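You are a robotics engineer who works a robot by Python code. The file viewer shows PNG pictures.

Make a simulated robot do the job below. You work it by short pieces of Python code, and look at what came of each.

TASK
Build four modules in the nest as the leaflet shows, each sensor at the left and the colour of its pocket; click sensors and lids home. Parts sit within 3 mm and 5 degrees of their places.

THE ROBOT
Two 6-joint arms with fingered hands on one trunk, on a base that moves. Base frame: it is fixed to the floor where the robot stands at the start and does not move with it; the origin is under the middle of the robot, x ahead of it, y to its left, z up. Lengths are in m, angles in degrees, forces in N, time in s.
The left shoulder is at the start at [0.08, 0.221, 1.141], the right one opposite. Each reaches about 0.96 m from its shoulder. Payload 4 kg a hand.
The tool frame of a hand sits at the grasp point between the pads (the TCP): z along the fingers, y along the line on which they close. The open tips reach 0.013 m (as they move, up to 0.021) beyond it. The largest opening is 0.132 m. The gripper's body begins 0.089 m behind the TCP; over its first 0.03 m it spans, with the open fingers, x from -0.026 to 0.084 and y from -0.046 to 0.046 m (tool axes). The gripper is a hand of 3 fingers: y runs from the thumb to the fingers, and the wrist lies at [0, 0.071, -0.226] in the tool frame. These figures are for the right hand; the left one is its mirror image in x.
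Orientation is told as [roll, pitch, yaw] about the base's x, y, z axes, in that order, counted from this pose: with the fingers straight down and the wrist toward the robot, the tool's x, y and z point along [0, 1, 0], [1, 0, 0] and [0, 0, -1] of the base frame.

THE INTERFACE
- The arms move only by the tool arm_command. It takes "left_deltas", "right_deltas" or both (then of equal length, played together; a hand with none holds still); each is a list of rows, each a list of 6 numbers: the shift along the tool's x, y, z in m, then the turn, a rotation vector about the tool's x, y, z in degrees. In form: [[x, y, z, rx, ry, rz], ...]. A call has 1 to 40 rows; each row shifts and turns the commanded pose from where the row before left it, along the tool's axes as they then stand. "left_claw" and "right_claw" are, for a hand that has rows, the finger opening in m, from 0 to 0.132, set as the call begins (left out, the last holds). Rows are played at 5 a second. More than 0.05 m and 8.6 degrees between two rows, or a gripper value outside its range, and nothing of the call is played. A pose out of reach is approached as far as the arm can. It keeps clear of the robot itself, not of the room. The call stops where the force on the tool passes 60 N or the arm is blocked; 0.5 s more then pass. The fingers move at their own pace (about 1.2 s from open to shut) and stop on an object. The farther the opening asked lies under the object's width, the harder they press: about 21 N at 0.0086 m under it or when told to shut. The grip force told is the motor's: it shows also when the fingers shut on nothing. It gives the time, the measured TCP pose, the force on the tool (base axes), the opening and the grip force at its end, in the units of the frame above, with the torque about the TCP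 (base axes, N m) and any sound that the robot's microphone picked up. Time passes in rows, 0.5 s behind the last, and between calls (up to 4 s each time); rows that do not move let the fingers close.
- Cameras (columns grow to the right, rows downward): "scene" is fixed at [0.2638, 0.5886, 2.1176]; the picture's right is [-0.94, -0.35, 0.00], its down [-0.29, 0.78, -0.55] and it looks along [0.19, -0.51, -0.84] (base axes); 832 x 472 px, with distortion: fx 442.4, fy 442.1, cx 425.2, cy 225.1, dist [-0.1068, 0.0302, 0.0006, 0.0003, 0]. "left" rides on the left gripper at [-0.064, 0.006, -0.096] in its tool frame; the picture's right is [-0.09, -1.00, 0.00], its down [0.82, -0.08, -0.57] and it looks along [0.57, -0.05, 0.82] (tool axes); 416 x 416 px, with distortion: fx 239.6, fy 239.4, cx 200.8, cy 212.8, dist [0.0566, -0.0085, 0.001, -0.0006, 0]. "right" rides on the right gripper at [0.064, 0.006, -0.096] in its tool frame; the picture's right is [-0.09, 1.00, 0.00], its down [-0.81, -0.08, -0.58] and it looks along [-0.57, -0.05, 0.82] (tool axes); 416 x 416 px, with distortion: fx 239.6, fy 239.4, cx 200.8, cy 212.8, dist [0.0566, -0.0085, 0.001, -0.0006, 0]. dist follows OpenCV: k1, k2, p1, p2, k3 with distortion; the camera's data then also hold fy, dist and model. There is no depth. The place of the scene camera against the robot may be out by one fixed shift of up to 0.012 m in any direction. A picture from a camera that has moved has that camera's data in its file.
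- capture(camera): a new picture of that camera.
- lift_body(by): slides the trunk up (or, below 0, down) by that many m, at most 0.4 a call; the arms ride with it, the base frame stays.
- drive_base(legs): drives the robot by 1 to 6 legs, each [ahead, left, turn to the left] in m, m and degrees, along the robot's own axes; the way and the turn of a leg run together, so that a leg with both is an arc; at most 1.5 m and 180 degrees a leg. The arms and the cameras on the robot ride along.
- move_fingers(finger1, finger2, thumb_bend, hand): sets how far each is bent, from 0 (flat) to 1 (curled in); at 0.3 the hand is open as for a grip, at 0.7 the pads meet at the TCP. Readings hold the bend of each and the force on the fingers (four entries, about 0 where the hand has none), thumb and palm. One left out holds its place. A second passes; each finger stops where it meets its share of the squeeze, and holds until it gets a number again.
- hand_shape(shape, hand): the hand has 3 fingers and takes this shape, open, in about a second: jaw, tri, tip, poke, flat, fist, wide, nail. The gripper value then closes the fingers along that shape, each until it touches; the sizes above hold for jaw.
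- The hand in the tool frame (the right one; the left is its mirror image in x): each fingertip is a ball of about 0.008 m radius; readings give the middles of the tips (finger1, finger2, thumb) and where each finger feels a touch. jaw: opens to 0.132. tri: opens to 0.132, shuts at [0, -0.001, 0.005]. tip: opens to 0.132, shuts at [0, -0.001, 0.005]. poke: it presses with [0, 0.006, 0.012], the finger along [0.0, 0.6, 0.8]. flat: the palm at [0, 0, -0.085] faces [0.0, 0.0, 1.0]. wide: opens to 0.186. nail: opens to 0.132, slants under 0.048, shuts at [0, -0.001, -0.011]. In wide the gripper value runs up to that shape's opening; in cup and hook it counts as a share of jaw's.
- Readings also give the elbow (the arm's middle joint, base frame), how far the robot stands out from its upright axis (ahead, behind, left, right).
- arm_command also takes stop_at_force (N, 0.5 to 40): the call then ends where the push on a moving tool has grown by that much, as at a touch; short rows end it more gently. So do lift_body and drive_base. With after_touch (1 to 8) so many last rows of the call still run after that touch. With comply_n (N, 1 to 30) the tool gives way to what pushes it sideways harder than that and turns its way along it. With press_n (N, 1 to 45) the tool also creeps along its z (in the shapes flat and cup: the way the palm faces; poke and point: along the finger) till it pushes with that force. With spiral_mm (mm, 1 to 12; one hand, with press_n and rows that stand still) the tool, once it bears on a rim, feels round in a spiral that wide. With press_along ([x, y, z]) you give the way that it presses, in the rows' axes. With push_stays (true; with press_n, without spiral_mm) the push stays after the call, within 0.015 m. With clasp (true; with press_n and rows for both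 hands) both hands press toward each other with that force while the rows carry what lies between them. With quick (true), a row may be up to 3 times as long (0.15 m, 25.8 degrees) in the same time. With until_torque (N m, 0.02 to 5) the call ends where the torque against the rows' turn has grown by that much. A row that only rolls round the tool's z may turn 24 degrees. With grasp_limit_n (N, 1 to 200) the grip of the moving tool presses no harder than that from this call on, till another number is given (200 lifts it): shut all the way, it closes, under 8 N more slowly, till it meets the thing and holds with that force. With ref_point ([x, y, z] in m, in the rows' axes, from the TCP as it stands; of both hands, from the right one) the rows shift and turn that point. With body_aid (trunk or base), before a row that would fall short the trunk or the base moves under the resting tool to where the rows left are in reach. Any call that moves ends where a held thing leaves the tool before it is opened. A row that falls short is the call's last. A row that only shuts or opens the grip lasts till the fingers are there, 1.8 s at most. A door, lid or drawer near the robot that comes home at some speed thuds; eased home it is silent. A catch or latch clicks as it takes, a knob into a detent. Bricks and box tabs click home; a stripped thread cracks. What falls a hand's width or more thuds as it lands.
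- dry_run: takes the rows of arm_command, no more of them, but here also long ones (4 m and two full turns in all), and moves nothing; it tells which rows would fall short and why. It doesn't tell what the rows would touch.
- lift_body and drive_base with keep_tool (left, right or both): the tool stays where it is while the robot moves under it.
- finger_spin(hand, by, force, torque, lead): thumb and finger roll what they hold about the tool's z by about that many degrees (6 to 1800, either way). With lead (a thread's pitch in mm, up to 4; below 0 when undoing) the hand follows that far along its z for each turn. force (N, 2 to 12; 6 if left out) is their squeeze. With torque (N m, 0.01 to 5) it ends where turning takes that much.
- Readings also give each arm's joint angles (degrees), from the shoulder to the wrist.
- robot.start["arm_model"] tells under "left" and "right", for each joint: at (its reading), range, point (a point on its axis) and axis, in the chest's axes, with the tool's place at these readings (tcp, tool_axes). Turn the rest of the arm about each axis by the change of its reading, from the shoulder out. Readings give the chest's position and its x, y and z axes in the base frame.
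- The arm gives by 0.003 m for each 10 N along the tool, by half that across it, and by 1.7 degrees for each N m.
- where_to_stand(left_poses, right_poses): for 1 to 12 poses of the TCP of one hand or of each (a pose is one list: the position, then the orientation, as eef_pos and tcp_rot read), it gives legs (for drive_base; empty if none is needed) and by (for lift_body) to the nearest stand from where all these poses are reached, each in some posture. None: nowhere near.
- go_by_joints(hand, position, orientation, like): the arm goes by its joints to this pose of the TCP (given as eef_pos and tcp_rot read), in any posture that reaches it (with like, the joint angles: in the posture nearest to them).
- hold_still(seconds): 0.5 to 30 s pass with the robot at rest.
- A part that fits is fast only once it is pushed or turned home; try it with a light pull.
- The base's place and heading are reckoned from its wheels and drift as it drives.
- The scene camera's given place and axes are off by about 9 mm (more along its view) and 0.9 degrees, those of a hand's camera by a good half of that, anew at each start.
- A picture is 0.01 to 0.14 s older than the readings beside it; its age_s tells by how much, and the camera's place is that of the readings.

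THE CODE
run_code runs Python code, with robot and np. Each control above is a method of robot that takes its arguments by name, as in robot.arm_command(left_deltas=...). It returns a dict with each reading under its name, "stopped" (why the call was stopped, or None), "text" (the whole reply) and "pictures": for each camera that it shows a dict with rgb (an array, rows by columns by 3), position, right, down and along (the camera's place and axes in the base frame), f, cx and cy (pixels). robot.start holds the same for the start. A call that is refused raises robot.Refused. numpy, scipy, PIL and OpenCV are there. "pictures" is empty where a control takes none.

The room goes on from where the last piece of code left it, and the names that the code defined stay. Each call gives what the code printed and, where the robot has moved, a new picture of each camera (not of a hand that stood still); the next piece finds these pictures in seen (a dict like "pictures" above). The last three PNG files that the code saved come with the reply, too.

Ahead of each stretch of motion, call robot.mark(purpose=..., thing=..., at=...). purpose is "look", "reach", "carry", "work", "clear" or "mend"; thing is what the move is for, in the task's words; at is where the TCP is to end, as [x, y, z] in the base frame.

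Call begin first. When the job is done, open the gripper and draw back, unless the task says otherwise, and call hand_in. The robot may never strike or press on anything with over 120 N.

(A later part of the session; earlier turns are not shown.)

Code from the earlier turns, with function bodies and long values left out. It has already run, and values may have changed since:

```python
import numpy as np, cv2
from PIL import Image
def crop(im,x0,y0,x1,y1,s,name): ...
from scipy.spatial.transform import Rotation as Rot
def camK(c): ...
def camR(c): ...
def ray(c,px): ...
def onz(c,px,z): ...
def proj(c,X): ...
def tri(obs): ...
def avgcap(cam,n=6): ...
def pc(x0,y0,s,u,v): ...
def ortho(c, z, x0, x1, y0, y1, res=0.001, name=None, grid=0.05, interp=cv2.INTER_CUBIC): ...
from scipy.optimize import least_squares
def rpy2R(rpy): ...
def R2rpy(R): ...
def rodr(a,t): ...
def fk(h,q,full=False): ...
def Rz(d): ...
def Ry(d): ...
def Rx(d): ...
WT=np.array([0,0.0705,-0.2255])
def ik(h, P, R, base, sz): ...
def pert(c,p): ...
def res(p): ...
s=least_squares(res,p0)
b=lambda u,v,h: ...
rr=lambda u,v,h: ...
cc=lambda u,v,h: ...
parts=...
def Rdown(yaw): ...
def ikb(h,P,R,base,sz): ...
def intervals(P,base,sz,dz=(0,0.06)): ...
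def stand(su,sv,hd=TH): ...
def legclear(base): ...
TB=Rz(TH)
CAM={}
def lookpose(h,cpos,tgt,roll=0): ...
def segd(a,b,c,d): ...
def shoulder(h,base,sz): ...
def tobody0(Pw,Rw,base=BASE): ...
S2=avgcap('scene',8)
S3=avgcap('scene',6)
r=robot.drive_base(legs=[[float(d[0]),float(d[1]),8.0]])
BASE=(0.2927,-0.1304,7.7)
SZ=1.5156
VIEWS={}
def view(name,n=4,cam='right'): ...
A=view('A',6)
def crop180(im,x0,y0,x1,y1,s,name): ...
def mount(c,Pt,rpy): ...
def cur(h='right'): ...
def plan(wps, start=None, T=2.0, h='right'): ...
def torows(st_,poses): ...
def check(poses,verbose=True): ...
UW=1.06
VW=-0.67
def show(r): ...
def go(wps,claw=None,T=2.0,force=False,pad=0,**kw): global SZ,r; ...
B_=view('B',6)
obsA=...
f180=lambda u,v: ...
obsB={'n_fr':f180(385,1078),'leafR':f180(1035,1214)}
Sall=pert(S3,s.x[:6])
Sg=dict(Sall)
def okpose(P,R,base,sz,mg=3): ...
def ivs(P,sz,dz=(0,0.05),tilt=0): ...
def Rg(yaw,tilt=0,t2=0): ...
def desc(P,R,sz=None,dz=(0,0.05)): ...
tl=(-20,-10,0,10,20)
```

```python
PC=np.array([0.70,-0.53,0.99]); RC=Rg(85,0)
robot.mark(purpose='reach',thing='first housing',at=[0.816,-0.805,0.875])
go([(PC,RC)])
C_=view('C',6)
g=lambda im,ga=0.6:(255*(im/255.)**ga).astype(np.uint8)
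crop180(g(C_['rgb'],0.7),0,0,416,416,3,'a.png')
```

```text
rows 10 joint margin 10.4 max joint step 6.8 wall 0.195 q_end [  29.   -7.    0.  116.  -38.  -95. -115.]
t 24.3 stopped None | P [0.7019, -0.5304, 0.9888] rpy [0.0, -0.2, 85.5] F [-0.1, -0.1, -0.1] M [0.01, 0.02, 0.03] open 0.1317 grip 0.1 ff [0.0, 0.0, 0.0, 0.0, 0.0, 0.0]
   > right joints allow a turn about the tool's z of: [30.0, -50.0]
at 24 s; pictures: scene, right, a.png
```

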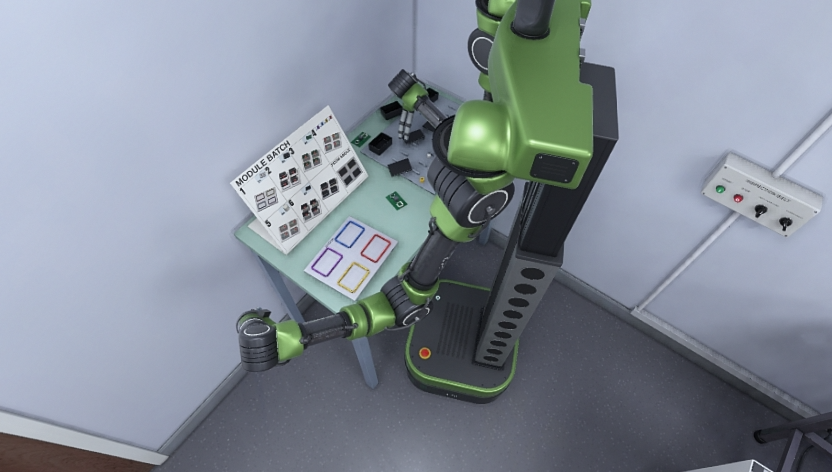

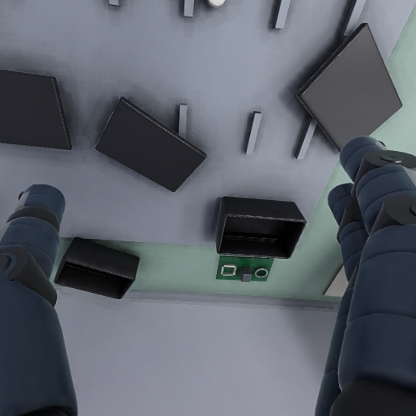

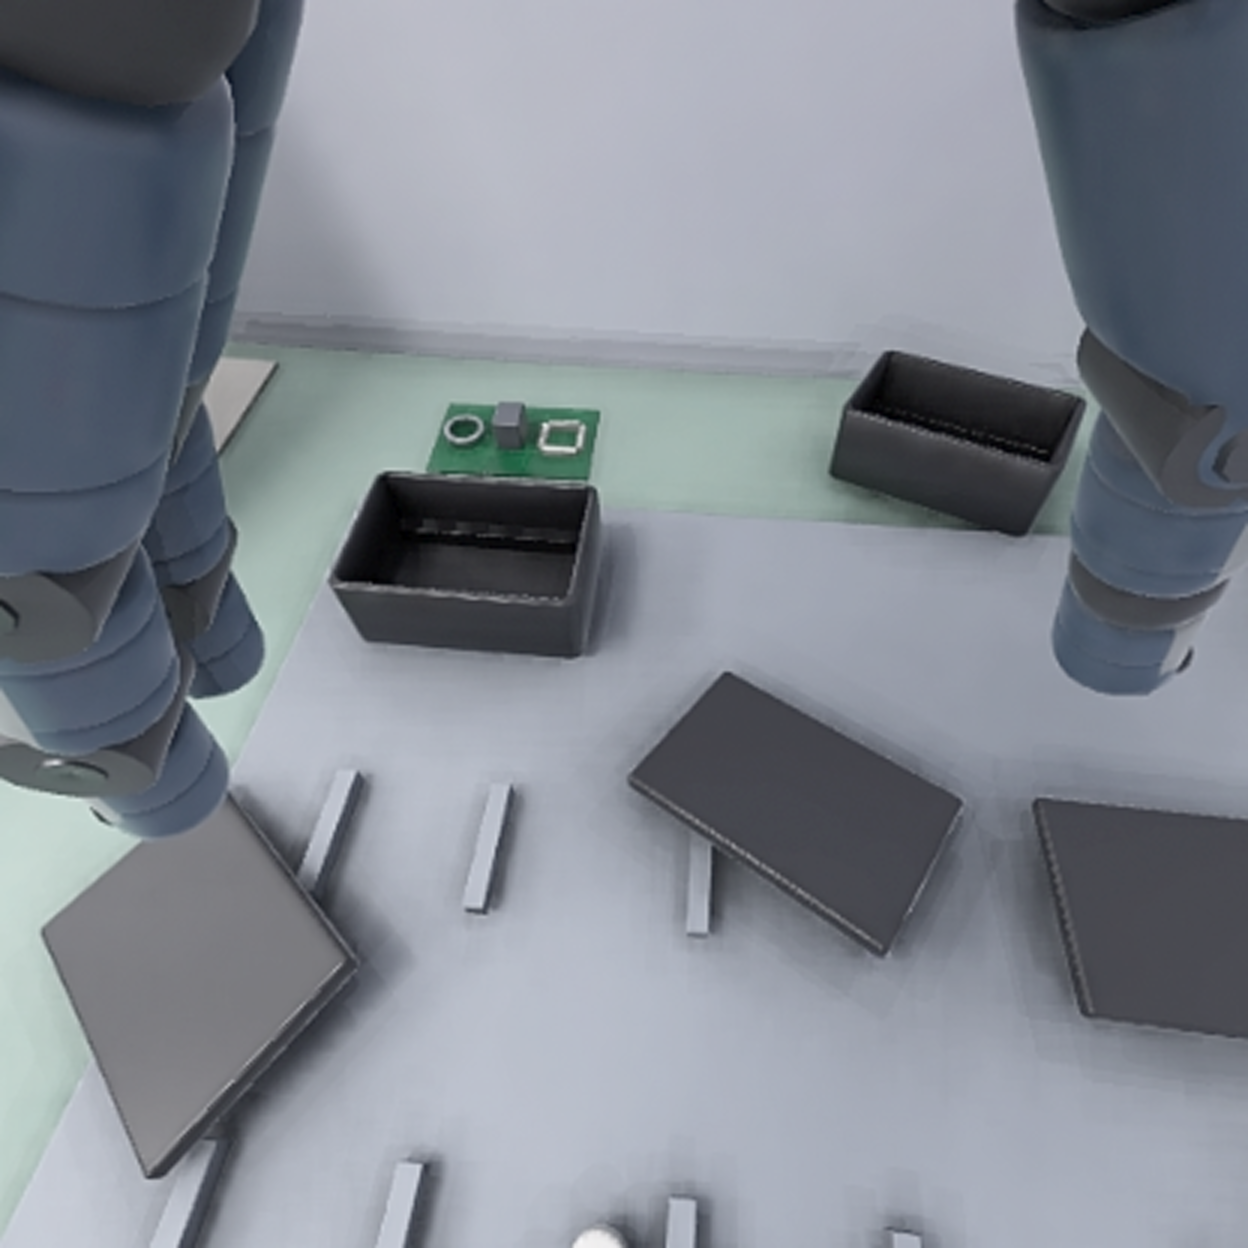

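```python
from scipy.ndimage import map_coordinates, gaussian_filter
MP=np.array([0.064,0.0057,-0.0963]); 
MR=Rot.from_matrix(np.array([camR(c)@c['R'] for c in (A,B_,C_)]+[CAM['right'][1]])).mean().as_matrix()  # rows: cam axes in tool
MOUNT=np.zeros(6)   # rotvec (deg, tool axes), shift (mm, tool axes)
def toolpose(c,wc=0.5):
    R2=camR(c).T@MR; P2=c['position']-R2@MP
    Rm=Rot.from_matrix(np.array([c['R'],R2])).mean(weights=[1-wc,wc]).as_matrix()
    return c['P']*(1-wc)+P2*wc,Rm
def mkcam(c,mount=None,dp=None):
    m=MOUNT if mount is None else mount
    if 'TP' not in c: c['TP']=toolpose(c)
    Pt,Rt=c['TP']
    if dp is None: dp=c.get('dp')
    if dp is not None: Pt=Pt+dp[3:]*1e-3; Rt=Rot.from_rotvec(np.radians(dp[:3])).as_matrix()@Rt
    Rc=MR@Rot.from_rotvec(np.radians(m[:3])).as_matrix().T@Rt.T
    return dict(position=Pt+Rt@(MP+m[3:]*1e-3),right=Rc[0],down=Rc[1],along=Rc[2],Rc=Rc,f=c['f'],fy=c['fy'],cx=c['cx'],cy=c['cy'],dist=c['dist'],rgb=c['rgb'],Pt=Pt,Rt=Rt)
def fproj(c,X):
    Xc=(X-c['position'])@(c['Rc'] if 'Rc' in c else camR(c)).T; x=Xc[...,0]/Xc[...,2];y=Xc[...,1]/Xc[...,2];r2=x*x+y*y;k=c['dist']
    f=1+k[0]*r2+k[1]*r2*r2
    return np.stack([c['f']*(x*f+2*k[2]*x*y+k[3]*(r2+2*x*x))+c['cx'],c['fy']*(y*f+k[2]*(r2+2*y*y)+2*k[3]*x*y)+c['cy']],-1)
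for c in(A,B_,C_): print(np.round((toolpose(c,1)[0]-c['P'])*1e3,2))
cc_=mkcam(C_)
H1px=[f180(*p) for p in((381,473),(597,486),(568,605),(330,580),(368,642),(578,657))]
H2px=[f180(*p) for p in((886,351),(1086,400),(1050,468),(845,408),(832,474),(1020,535))]
def rs_(p):
    o=[]
    for px,q,zb in((H1px,p[0:3],p[9]+0.001),(H2px,p[3:6],p[9])):
        L,W,H=p[6:9]; loc=np.array([[L/2,-W/2,H],[-L/2,-W/2,H],[-L/2,W/2,H],[L/2,W/2,H],[L/2,W/2,0],[-L/2,W/2,0]])
        o+=list((fproj(cc_,loc@Rz(q[2]).T+[q[0],q[1],zb])-px).ravel())
    return np.r_[o,(p[9]-0.85)*1000]
s2=least_squares(rs_,[0.81,-0.49,74,0.84,-0.68,52,0.076,0.048,0.03,0.85]); print(np.round(s2.x,4),np.round(s2.fun,1))
print('table back edge',[np.round(TB.T@onz(cc_,f180(*p),0.85),3) for p in((300,350),(830,378))])
print('wall?',[np.round(TB.T@onz(cc_,f180(*p),0.85),3) for p in((300,325),(800,350))])
```

```text
[-0.26 -0.44  0.76]
[-1.19 -0.56 -0.47]
[-0.36  0.32  1.46]
[ 8.19100e-01 -4.86100e-01  7.38522e+01  8.56100e-01 -6.91700e-01
  5.17640e+01  8.24000e-02  5.19000e-02  3.59000e-02  8.50000e-01] [-0.  -0.6  1.4 -2.  -0.6  0.9 -1.  -0.4  0.4  1.5 -0.   0.  -0.3  3.1
  1.1  1.4 -2.2 -2.4 -0.7 -0.6  1.1  0.3  1.3 -0.7  0. ]
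table back edge [array([ 1.066, -0.111,  0.85 ]), array([ 1.072, -0.388,  0.85 ])]
wall? [array([ 1.087, -0.104,  0.85 ]), array([ 1.094, -0.373,  0.85 ])]
at 24 s; pictures: none, as the robot has not moved
```

```python
UW=1.075
PD=np.array([0.785,-0.795,0.955]); RD=Rg(82,13)
print(np.round(TB.T@PD,3))
go([(PD,RD)],claw=0.095)
D_=view('D',6)
crop180(g(D_['rgb'],0.7),0,0,416,416,3,'a.png'); print(r['right_fingertips'])
```

```text
[ 0.972 -0.551  0.955]
rows 9 joint margin 22.2 max joint step 7.2 wall 0.093 q_end [  56.   21.    0.   75.  -26.  -62. -120.]
t 27.1 stopped None | P [0.7825, -0.7965, 0.9538] rpy [-13.1, 0.0, 81.8] F [0.6, -0.2, 0.0] M [-0.01, 0.03, 0.0] open 0.0945 grip 0.0 ff [0.1, 0.0, 0.0, 0.0, 0.0, 0.1]
   > right joints allow a turn about the tool's z of: [310.0, -40.0]
[[0.0119, 0.0561, 0.0057], [-0.0117, 0.0557, 0.0053], [0.0002, -0.0567, 0.0039]]
at 27 s; pictures: scene, right, a.png
```

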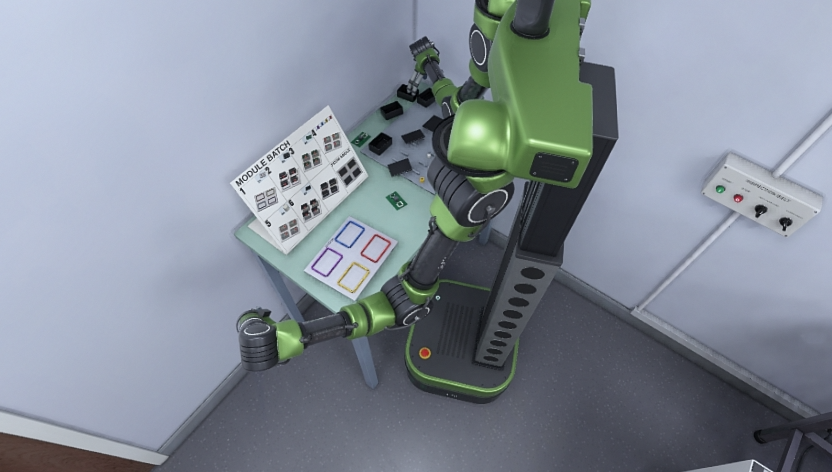

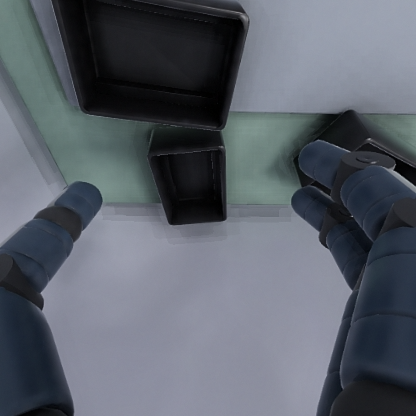

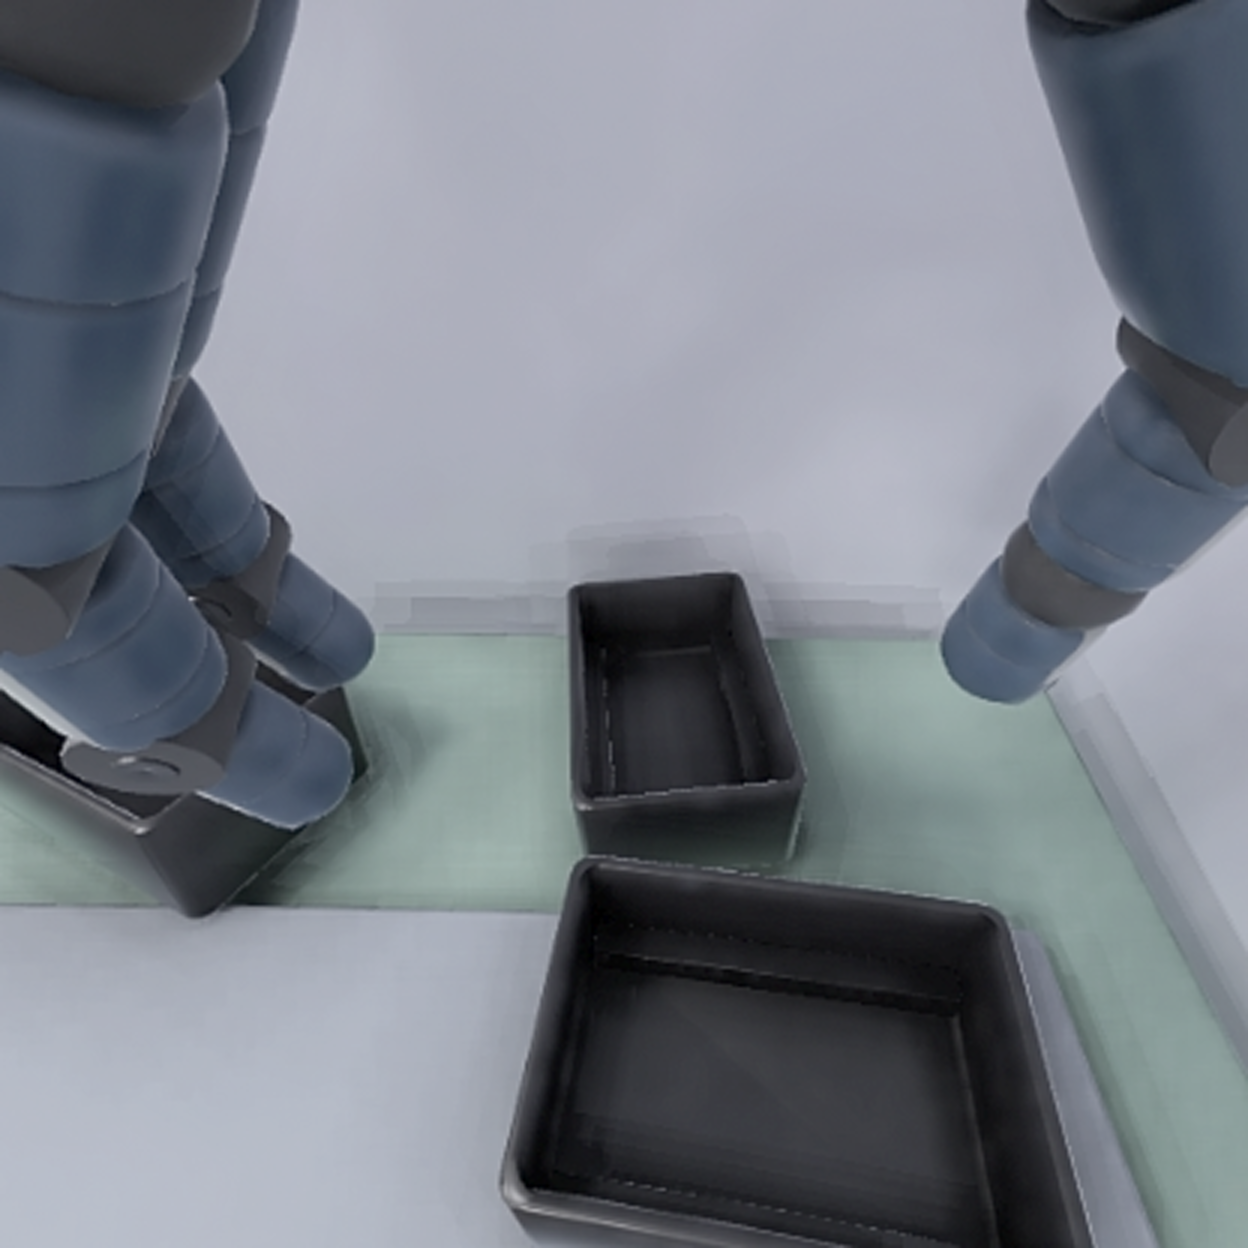

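```python
import itertools
G={}; PRI={}
def fmask(c):
    if 'mask' in c: return c['mask']
    im=cv2.GaussianBlur(c['rgb'],(0,0),1).astype(int); R_,G_,B__=im[...,0],im[...,1],im[...,2]
    m=((B__-R_>11)&(B__<150)&(B__-R_<65)&(G_>R_+3)&(R_<0.8*B__)).astype(np.uint8)
    m=cv2.morphologyEx(m,cv2.MORPH_OPEN,np.ones((5,5),np.uint8))
    m=cv2.morphologyEx(m,cv2.MORPH_CLOSE,cv2.getStructuringElement(cv2.MORPH_ELLIPSE,(21,21)))
    n,lab=cv2.connectedComponents(m); keep=np.zeros_like(m)
    for i in range(1,n):
        if (lab==i).sum()>1500: keep|=(lab==i).astype(np.uint8)
    c['mask']=cv2.dilate(keep,cv2.getStructuringElement(cv2.MORPH_ELLIPSE,(9,9))); return c['mask']
# a box: f(G,cam)->(center,R,half,rb)
EDG=[(a,sb,sc) for a in range(3) for sb in(-1,1) for sc in(-1,1)]
def boxpts(bx,E,t):
    cen,R,h,rb=bx; E=np.array(E); a=E[:,0]; loc=np.zeros((len(t),3)); i=np.arange(len(t)); hh=np.array(h)-rb
    loc[i,a]=t*hh[a]; loc[i,(a+1)%3]=E[:,1]*hh[(a+1)%3]; loc[i,(a+2)%3]=E[:,2]*hh[(a+2)%3]
    return loc@R.T+cen
def hits(bx,o,X):
    cen,R,h,rb=bx; oo=R.T@(o-cen); d=(X-o)@R+1e-12; h=np.array(h)+0.0008
    t1=(-h-oo)/d;t2=(h-oo)/d; tn=np.minimum(t1,t2).max(1); tf=np.maximum(t1,t2).min(1)
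    return (tn<tf)&(tn<0.985)&(tf>0)
def findedge(c,px,nn,w,pol=0,sig=0.7):
    if 'fl' not in c: c['fl']=c['rgb'].astype(np.float32)
    ss=np.arange(-w-1.5,w+1.51,0.25); tt=np.stack([-nn[:,1],nn[:,0]],1); prof=0
    for o in(-1,0,1):
        Q=px[:,None]+ss[None,:,None]*nn[:,None]+o*tt[:,None]
        prof=prof+cv2.remap(c['fl'],Q[...,0].astype(np.float32),Q[...,1].astype(np.float32),cv2.INTER_CUBIC,borderMode=cv2.BORDER_REPLICATE)/3
    d=gaussian_filter(prof,(0,sig*2,0),order=(0,1,0))*4
    if np.ndim(pol)==1: gm=np.maximum(d@np.array(pol,float),0)
    else: gm=np.linalg.norm(d,axis=2)/1.73 if pol==0 else np.maximum(pol*d.mean(2),0)
    sc=gm*np.exp(-(ss/(1.3*w))**2/2); sc[:,np.abs(ss)>w]=0
    pk=np.zeros_like(sc,bool); pk[:,1:-1]=(gm[:,1:-1]>=gm[:,:-2])&(gm[:,1:-1]>=gm[:,2:]); sc=sc*pk
    j=np.clip(sc.argmax(1),1,len(ss)-2); i=np.arange(len(px)); a,b,cq=gm[i,j-1],gm[i,j],gm[i,j+1]
    off=ss[j]+0.25*np.clip((a-cq)/(2*(a-2*b+cq)-1e-9),-1,1)
    return px+off[:,None]*nn,np.where(sc[i,j]>0,b,0)
def vcam(v,G_=None):
    G_=G if G_ is None else G_
    return mkcam(VIEWS[v],np.array([G_['m%d'%i] for i in range(6)]),np.array([G_.get('%s_d%d'%(v,i),0.) for i in range(6)]))
BOX={}
def observe(v,name,w=3,pol=0,occ=(),thr=6,step=3.,sel=None,usemask=True,trim=0.88):
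    c=vcam(v); bx=BOX[name](G,c); cen,R,h,rb=bx; o=R.T@(c['position']-cen); E=[];T=[]
    for a,sb,sc in EDG:
        b,cq=(a+1)%3,(a+2)%3; f1=sb*o[b]>h[b]-rb; f2=sc*o[cq]>h[cq]-rb
        use=(f1!=f2) if sel is None else sel(a,sb,sc,f1,f2)
        if not use: continue
        X=boxpts(bx,[(a,sb,sc)]*2,np.array([-1.,1]))
        if ((X-c['position'])@c['along']).min()<0.02: continue
        n=int(np.clip(np.linalg.norm(np.diff(fproj(c,X),axis=0))/step,3,40)); E+=[(a,sb,sc)]*n; T+=list(np.linspace(-trim,trim,n))
    if not E: return None
    E=np.array(E);T=np.array(T); X=boxpts(bx,E,T); px=fproj(c,X); tg=fproj(c,boxpts(bx,E,T+0.01))-px; tg/=np.linalg.norm(tg,axis=1,keepdims=True)
    nn=np.stack([-tg[:,1],tg[:,0]],1); inn=cen+((X-cen)*R.T[E[:,0]]).sum(1,keepdims=True)*R.T[E[:,0]]
    nn*=np.sign(((px-fproj(c,X+0.05*(inn-X)))*nn).sum(1))[:,None]
    dz=(X-c['position'])@c['along']; px=px+nn*(rb*c['f']/dz)[:,None]
    ok=(px>3).all(1)&(px<412).all(1)&(np.linalg.norm((X-c['position']),axis=1)<dz*1.75)
    if usemask: ok&=fmask(VIEWS[v])[np.clip(px[:,1].astype(int),0,415),np.clip(px[:,0].astype(int),0,415)]==0
    for k in occ:
        if k!=name: ok&=~hits(BOX[k](G,c),c['position'],X)
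    if ok.sum()==0: return None
    me,stg=findedge(VIEWS[v],px[ok],nn[ok],w,pol); k=stg>thr
    if k.sum()==0: return None
    return dict(v=v,name=name,E=E[ok][k],T=T[ok][k],me=me[k],nn=nn[ok][k])
def obsres(ob,G_,c):
    if 'fn' in ob: return ob['fn'](G_,c)
    bx=BOX[ob['name']](G_,c); X=boxpts(bx,ob['E'],ob['T']); dz=(X-c['position'])@c['along']
    return ((fproj(c,X)-ob['me'])*ob['nn']).sum(1)+bx[3]*c['f']/dz+G_.get('bias',0)*ob.get('bs',0)
def solve(obs,free,sig=0.5,verbose=False,wt=0.45):
    obs=[o for o in obs if o is not None]; vs=sorted({o['v'] for o in obs})
    sc=np.array([PRI[k][1] if k in PRI else 1 for k in free]); x0=np.array([G[k] for k in free])
    def f(x):
        G_=dict(G); G_.update(zip(free,x0+x*sc)); cs={v:vcam(v,G_) for v in vs}
        e=np.concatenate([obsres(o,G_,cs[o['v']])*o.get('wt',1) for o in obs])/sig
        e=np.sign(e)*np.sqrt(2*np.log1p(e*e/2))*wt
        return np.r_[e,[(G_[k]-PRI[k][0])/PRI[k][1] for k in free if k in PRI]]
    s_=least_squares(f,np.zeros(len(free)),diff_step=None,x_scale='jac',max_nfev=30)
    G.update(zip(free,x0+s_.x*sc))
    sd=np.sqrt(np.diag(np.linalg.pinv(s_.jac.T@s_.jac)))*sc; SD.update(zip(free,sd))
    if verbose:
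        for v in vs:
            c=vcam(v); print(v,' '.join('%s:%d/%.2f'%(o['name'],len(e),np.median(np.abs(e))) for o in obs if o['v']==v for e in[obsres(o,G,c)]))
SD={}
def setp(k,v,sd=None):
    G[k]=float(v)
    if sd is not None: PRI[k]=(float(v),sd)
def pr(*ks): print('  '.join('%s=%.4f(%.4f)'%(k,G[k],SD.get(k,0)) for k in ks))
def vfree(v,sp=0.5,sr=0.08):
    ks=['%s_d%d'%(v,i) for i in range(6)]
    for i,k in enumerate(ks):
        if k not in G: setp(k,0,sr if i<3 else sp)
    return ks
def draw(v,names,obs=(),box=None,s=3,name='a.png',ga=0.7,flip=True):
    c=vcam(v); x0,y0,x1,y1=box or (0,0,416,416)
    im=cv2.resize(g(c['rgb'],ga)[y0:y1,x0:x1],None,fx=s,fy=s,interpolation=cv2.INTER_CUBIC)
    tp=lambda p:np.round(((p-[x0,y0]+.5)*s-.5)*16).astype(np.int32)
    for k in names:
        cen,R,h,rb=BOX[k](G,c)
        for e in EDG:
            X=boxpts((cen,R,h,0),[e]*9,np.linspace(-1,1,9))
            if ((X-c['position'])@c['along']).min()>0.02:
                p=fproj(c,X)
                if np.abs(p).max()<900: cv2.polylines(im,[tp(p)],False,(255,255,0),1,cv2.LINE_AA,4)
    for o in obs:
        if o and o['v']==v and 'me' in o:
            for p in tp(o['me']): cv2.circle(im,tuple(int(a) for a in p),24,(255,0,0),-1,cv2.LINE_AA,4)
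    if flip: im=im[::-1,::-1]
    if name: Image.fromarray(im).save(name)
    return im
for i in range(6): setp('m%d'%i,0,0.35 if i<3 else 3.0)
MK=['m%d'%i for i in range(6)]
setp('zt',0.85,0.01); setp('mat',0.001,0.0007); setp('hL',0.08,0.005);setp('hW',0.05,0.005);setp('hH',0.034,0.005);setp('hrb',0.001,0.0005)
def addH(k,x,y,a,onmat):
    setp(k+'x',x,0.03);setp(k+'y',y,0.03);setp(k+'a',a,10)
    BOX[k]=lambda G,c:(np.array([G[k+'x'],G[k+'y'],G['zt']+onmat*G['mat']+G['hH']/2]),Rz(G[k+'a']),(G['hL']/2,G['hW']/2,G['hH']/2),G['hrb'])
cd=vcam('D'); zr=0.885
h3=onz(cd,np.array([f180(*p) for p in((567,586),(738,572),(806,778),(573,812))]),zr); h4=onz(cd,np.array([f180(*p) for p in((578,855),(1003,906),(497,1200))]),zr)
print(np.round(h3,4),np.round(h4,4))
addH('H1',0.8191,-0.4861,73.9,1);addH('H2',0.856,-0.6917,51.8,0);addH('H3',*h3.mean(0)[:2],-9,0);addH('H4',*((h4[1]+h4[2])/2)[:2],68,1)
draw('C',['H1','H2'],name='a.png');draw('D',['H2','H3','H4'],name='b.png');
```

```text
[[ 0.8786 -0.7926  0.885 ]
 [ 0.8712 -0.8478  0.885 ]
 [ 0.7917 -0.8378  0.885 ]
 [ 0.7962 -0.7813  0.885 ]] [[ 0.7852 -0.7807  0.885 ]
 [ 0.7532 -0.8644  0.885 ]
 [ 0.7303 -0.7587  0.885 ]]
at 27 s; pictures: a.png, b.png
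```

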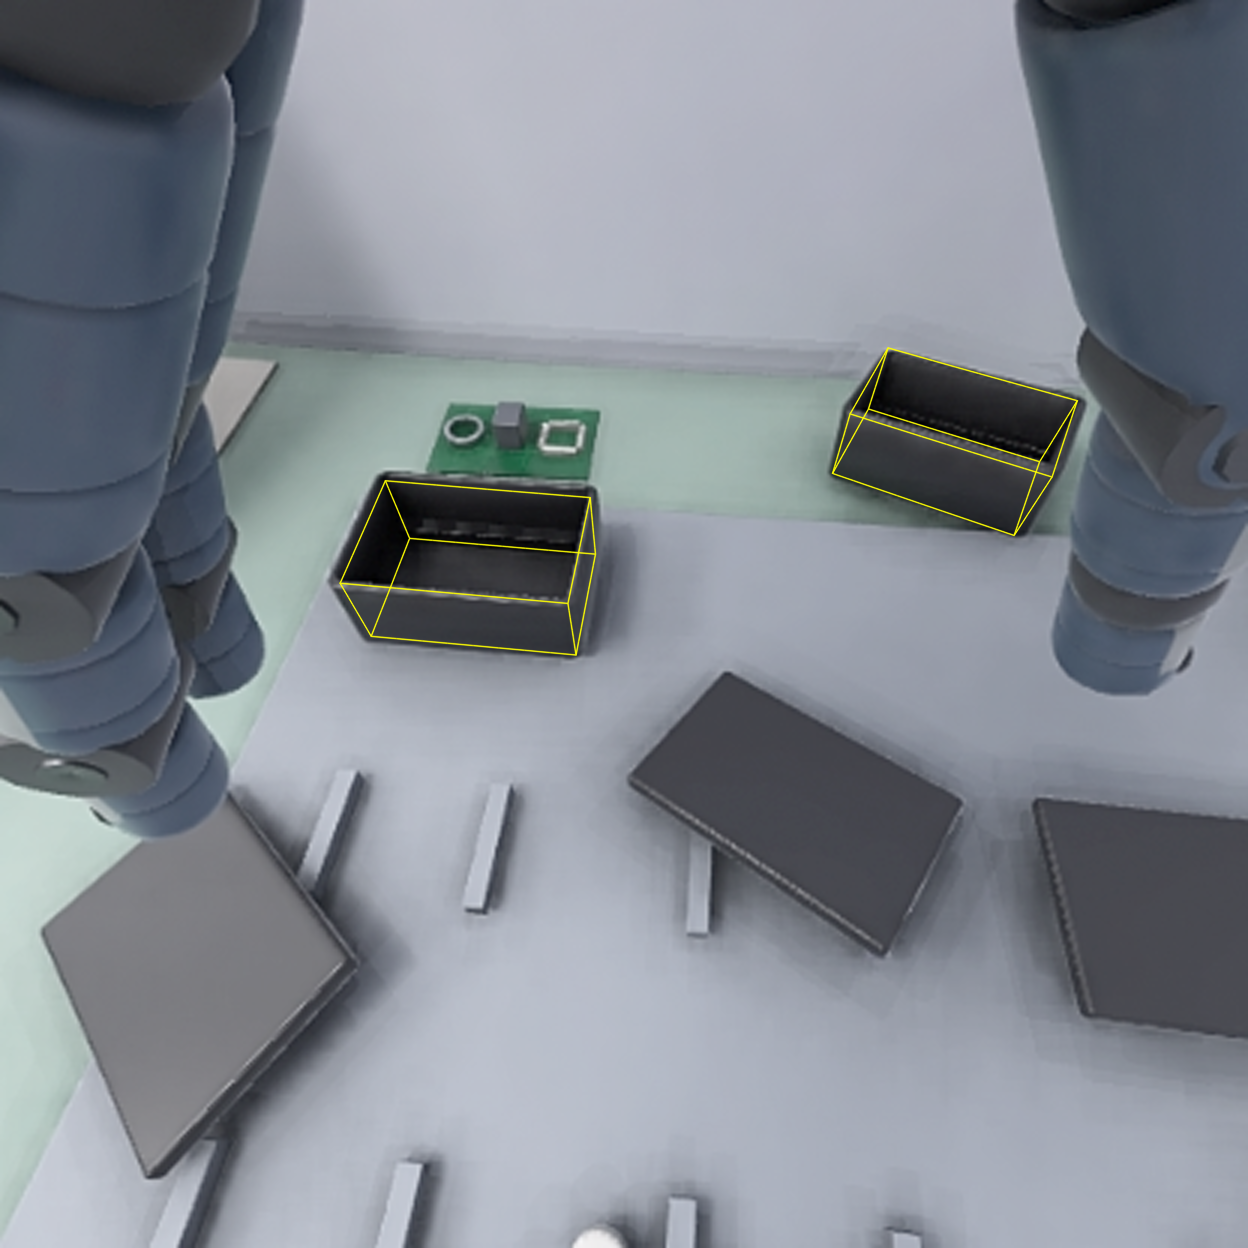

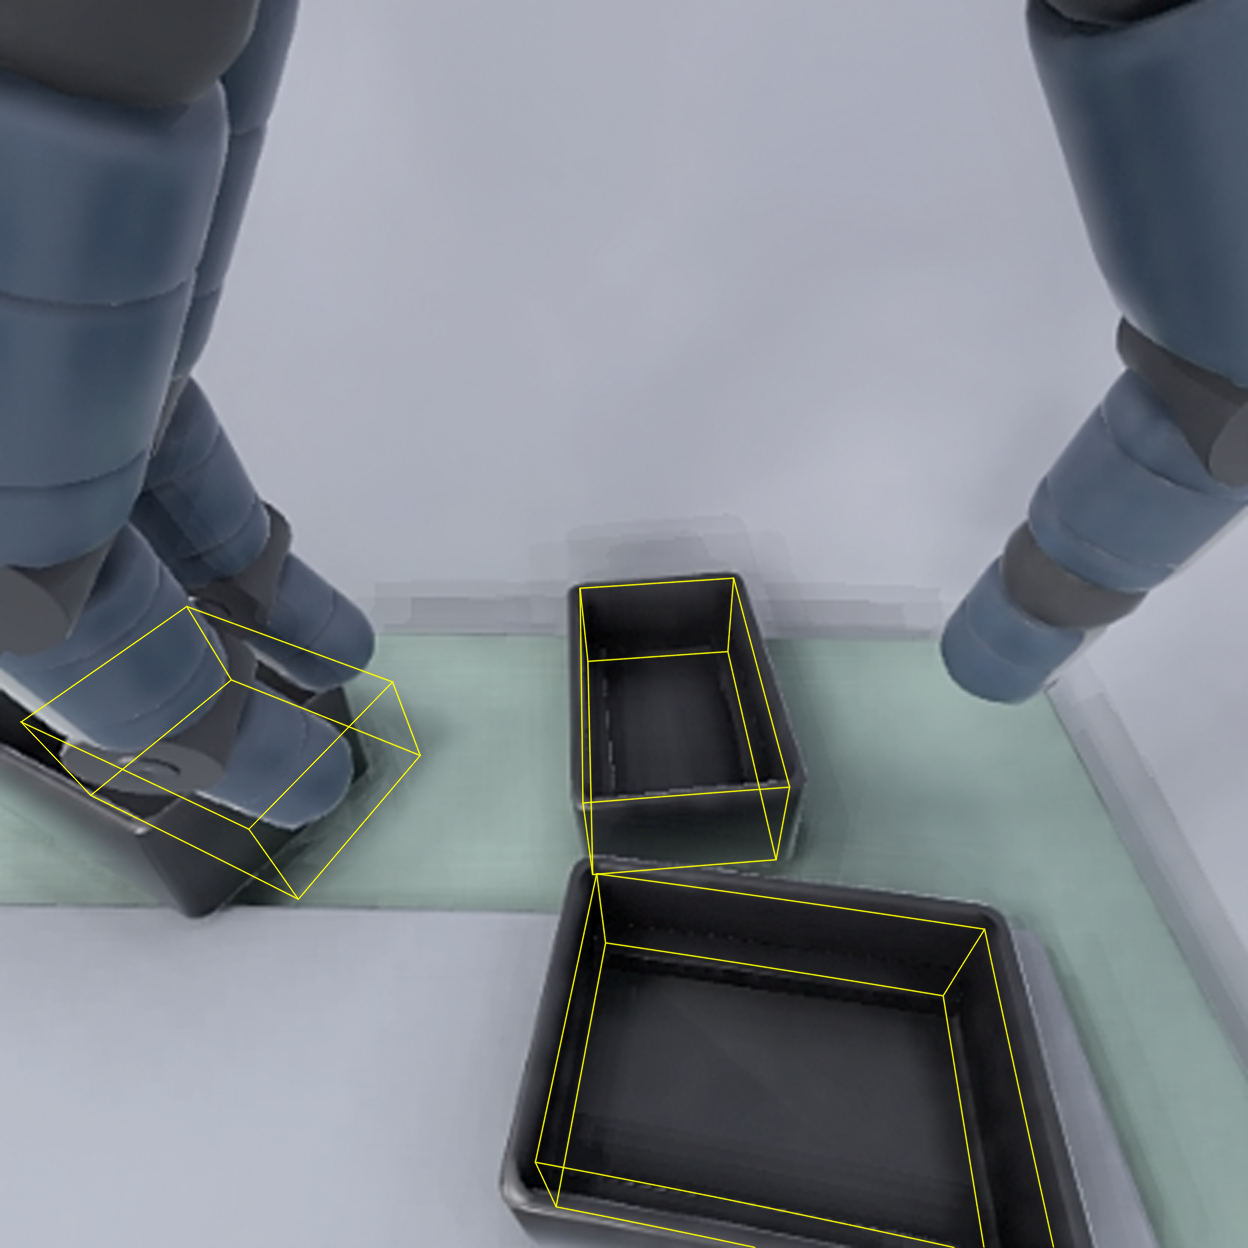

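```python
def ptobs(v,name,locs,pxs,wt=0.8):
    locs=np.array(locs,float);pxs=np.array(pxs,float)
    def fn(G_,c):
        cen,R,h,rb=BOX[name](G_,c); return (fproj(c,(locs*(np.array(h)-0.4*rb))@R.T+cen)-pxs).ravel()
    return dict(v=v,name=name+'pt',fn=fn,wt=wt)
setp('nx',0.7065,0.02);setp('ny',-0.0062,0.02);setp('na',79.4,3);setp('nL',0.245,0.02);setp('nW',0.2,0.02);setp('nH',0.008,0.003)
BOX['nest']=lambda G,c:(np.array([G['nx'],G['ny'],G['zt']+G['nH']/2]),Rz(G['na']),(G['nL']/2,G['nW']/2,G['nH']/2),0.0002)
loc6=[[1,-1,1],[-1,-1,1],[-1,1,1],[1,1,1],[1,1,-1],[-1,1,-1]]
PO=[ptobs('C','H1',loc6,H1px),ptobs('C','H2',loc6,H2px),
 ptobs('D','H2',[[-1,1,1],[-1,1,-1],[-1,-1,-1]],[f180(140,830),f180(200,918),f180(370,772)]),
 ptobs('D','H3',[[1,1,1],[1,-1,1],[-1,-1,1],[-1,1,1],[-1,-1,-1]],[f180(*p) for p in((567,586),(738,572),(806,778),(573,812),(792,860))]),
 ptobs('D','H4',[[1,-1,1],[-1,-1,1],[1,1,1]],[f180(*p) for p in((578,855),(1003,906),(497,1200))]),
 ptobs('A','nest',[[-1,1,1],[1,1,1],[-1,-1,1],[1,-1,1]],[obsA[k] for k in('n_nr','n_nl','n_fr','n_fl')]),
 ptobs('B','nest',[[-1,-1,1]],[obsB['n_fr']])]
HK=[h+k for h in('H1','H2','H3','H4') for k in 'xya']+['zt','hL','hW','hH']; NK=['nx','ny','na','nL','nW','nH']
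VK=lambda *vs:[k for v in vs for k in vfree(v)]
solve(PO,MK+HK+NK+VK('A','B','C','D'),sig=1,verbose=True,wt=1); pr(*MK);pr(*HK);pr(*NK)
HN=['H1','H2','H3','H4']
for it,w in enumerate((4,2.5,1.5)):
    OB=[observe('C',k,w,1,HN) for k in('H1','H2')]+[observe('D',k,w,1,HN) for k in('H2','H3','H4')]+[observe(v,'nest',w,0,sel=lambda a,sb,sc,f1,f2:(a==0 and sc==1) or(a==1 and sb==1),step=6) for v in'AB']
    solve(OB,MK+HK+['hrb','mat']+NK+VK('A','B','C','D'),verbose=it==2)
pr(*MK);pr(*HK,'hrb','mat');pr(*NK)
draw('C',['H1','H2'],OB,name='a.png');draw('D',['H2','H3','H4'],OB,name='b.png');draw('A',['nest'],OB,name='c.png');
```

```text
A nestpt:8/0.27
B nestpt:2/0.23
C H1pt:12/0.60 H2pt:12/1.26
D H2pt:6/1.66 H3pt:10/1.19 H4pt:6/0.88
m0=0.0203(0.2774)  m1=-0.5611(0.2966)  m2=-0.3245(0.2648)  m3=-0.4736(2.3985)  m4=-1.0437(2.4544)  m5=0.5964(2.7521)
H1x=0.8105(0.0029)  H1y=-0.4886(0.0029)  H1a=74.6388(0.9107)  H2x=0.8479(0.0029)  H2y=-0.6822(0.0029)  H2a=50.6091(1.1346)  H3x=0.8247(0.0030)  H3y=-0.8124(0.0026)  H3a=-6.7199(0.7802)  H4x=0.7394(0.0026)  H4y=-0.8079(0.0025)  H4a=69.2369(0.6761)  zt=0.8663(0.0032)  hL=0.0777(0.0009)  hW=0.0529(0.0007)  hH=0.0336(0.0012)
nx=0.7027(0.0031)  ny=-0.0114(0.0042)  na=79.8834(0.3839)  nL=0.2429(0.0036)  nW=0.1953(0.0023)  nH=0.0081(0.0025)
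A nest:105/0.15
B nest:28/0.07
C H1:84/0.26 H2:75/0.47
D H2:24/0.46 H3:78/0.14 H4:118/0.14
m0=0.0288(0.2096)  m1=-0.6160(0.2114)  m2=-0.5566(0.2086)  m3=-1.2766(1.9902)  m4=-0.8399(1.9462)  m5=0.1582(2.6975)
H1x=0.8107(0.0024)  H1y=-0.4866(0.0023)  H1a=74.7918(0.6143)  H2x=0.8469(0.0024)  H2y=-0.6804(0.0023)  H2a=51.0414(0.5328)  H3x=0.8241(0.0025)  H3y=-0.8122(0.0021)  H3a=-7.4692(0.3991)  H4x=0.7412(0.0022)  H4y=-0.8086(0.0019)  H4a=69.5654(0.3215)  zt=0.8677(0.0030)  hL=0.0795(0.0005)  hW=0.0520(0.0004)  hH=0.0319(0.0007)  hrb=0.0006(0.0004)  mat=0.0014(0.0005)
nx=0.7026(0.0025)  ny=-0.0111(0.0037)  na=80.0910(0.2482)  nL=0.2428(0.0027)  nW=0.1961(0.0019)  nH=0.0083(0.0022)
at 27 s; pictures: a.png, b.png, c.png
```

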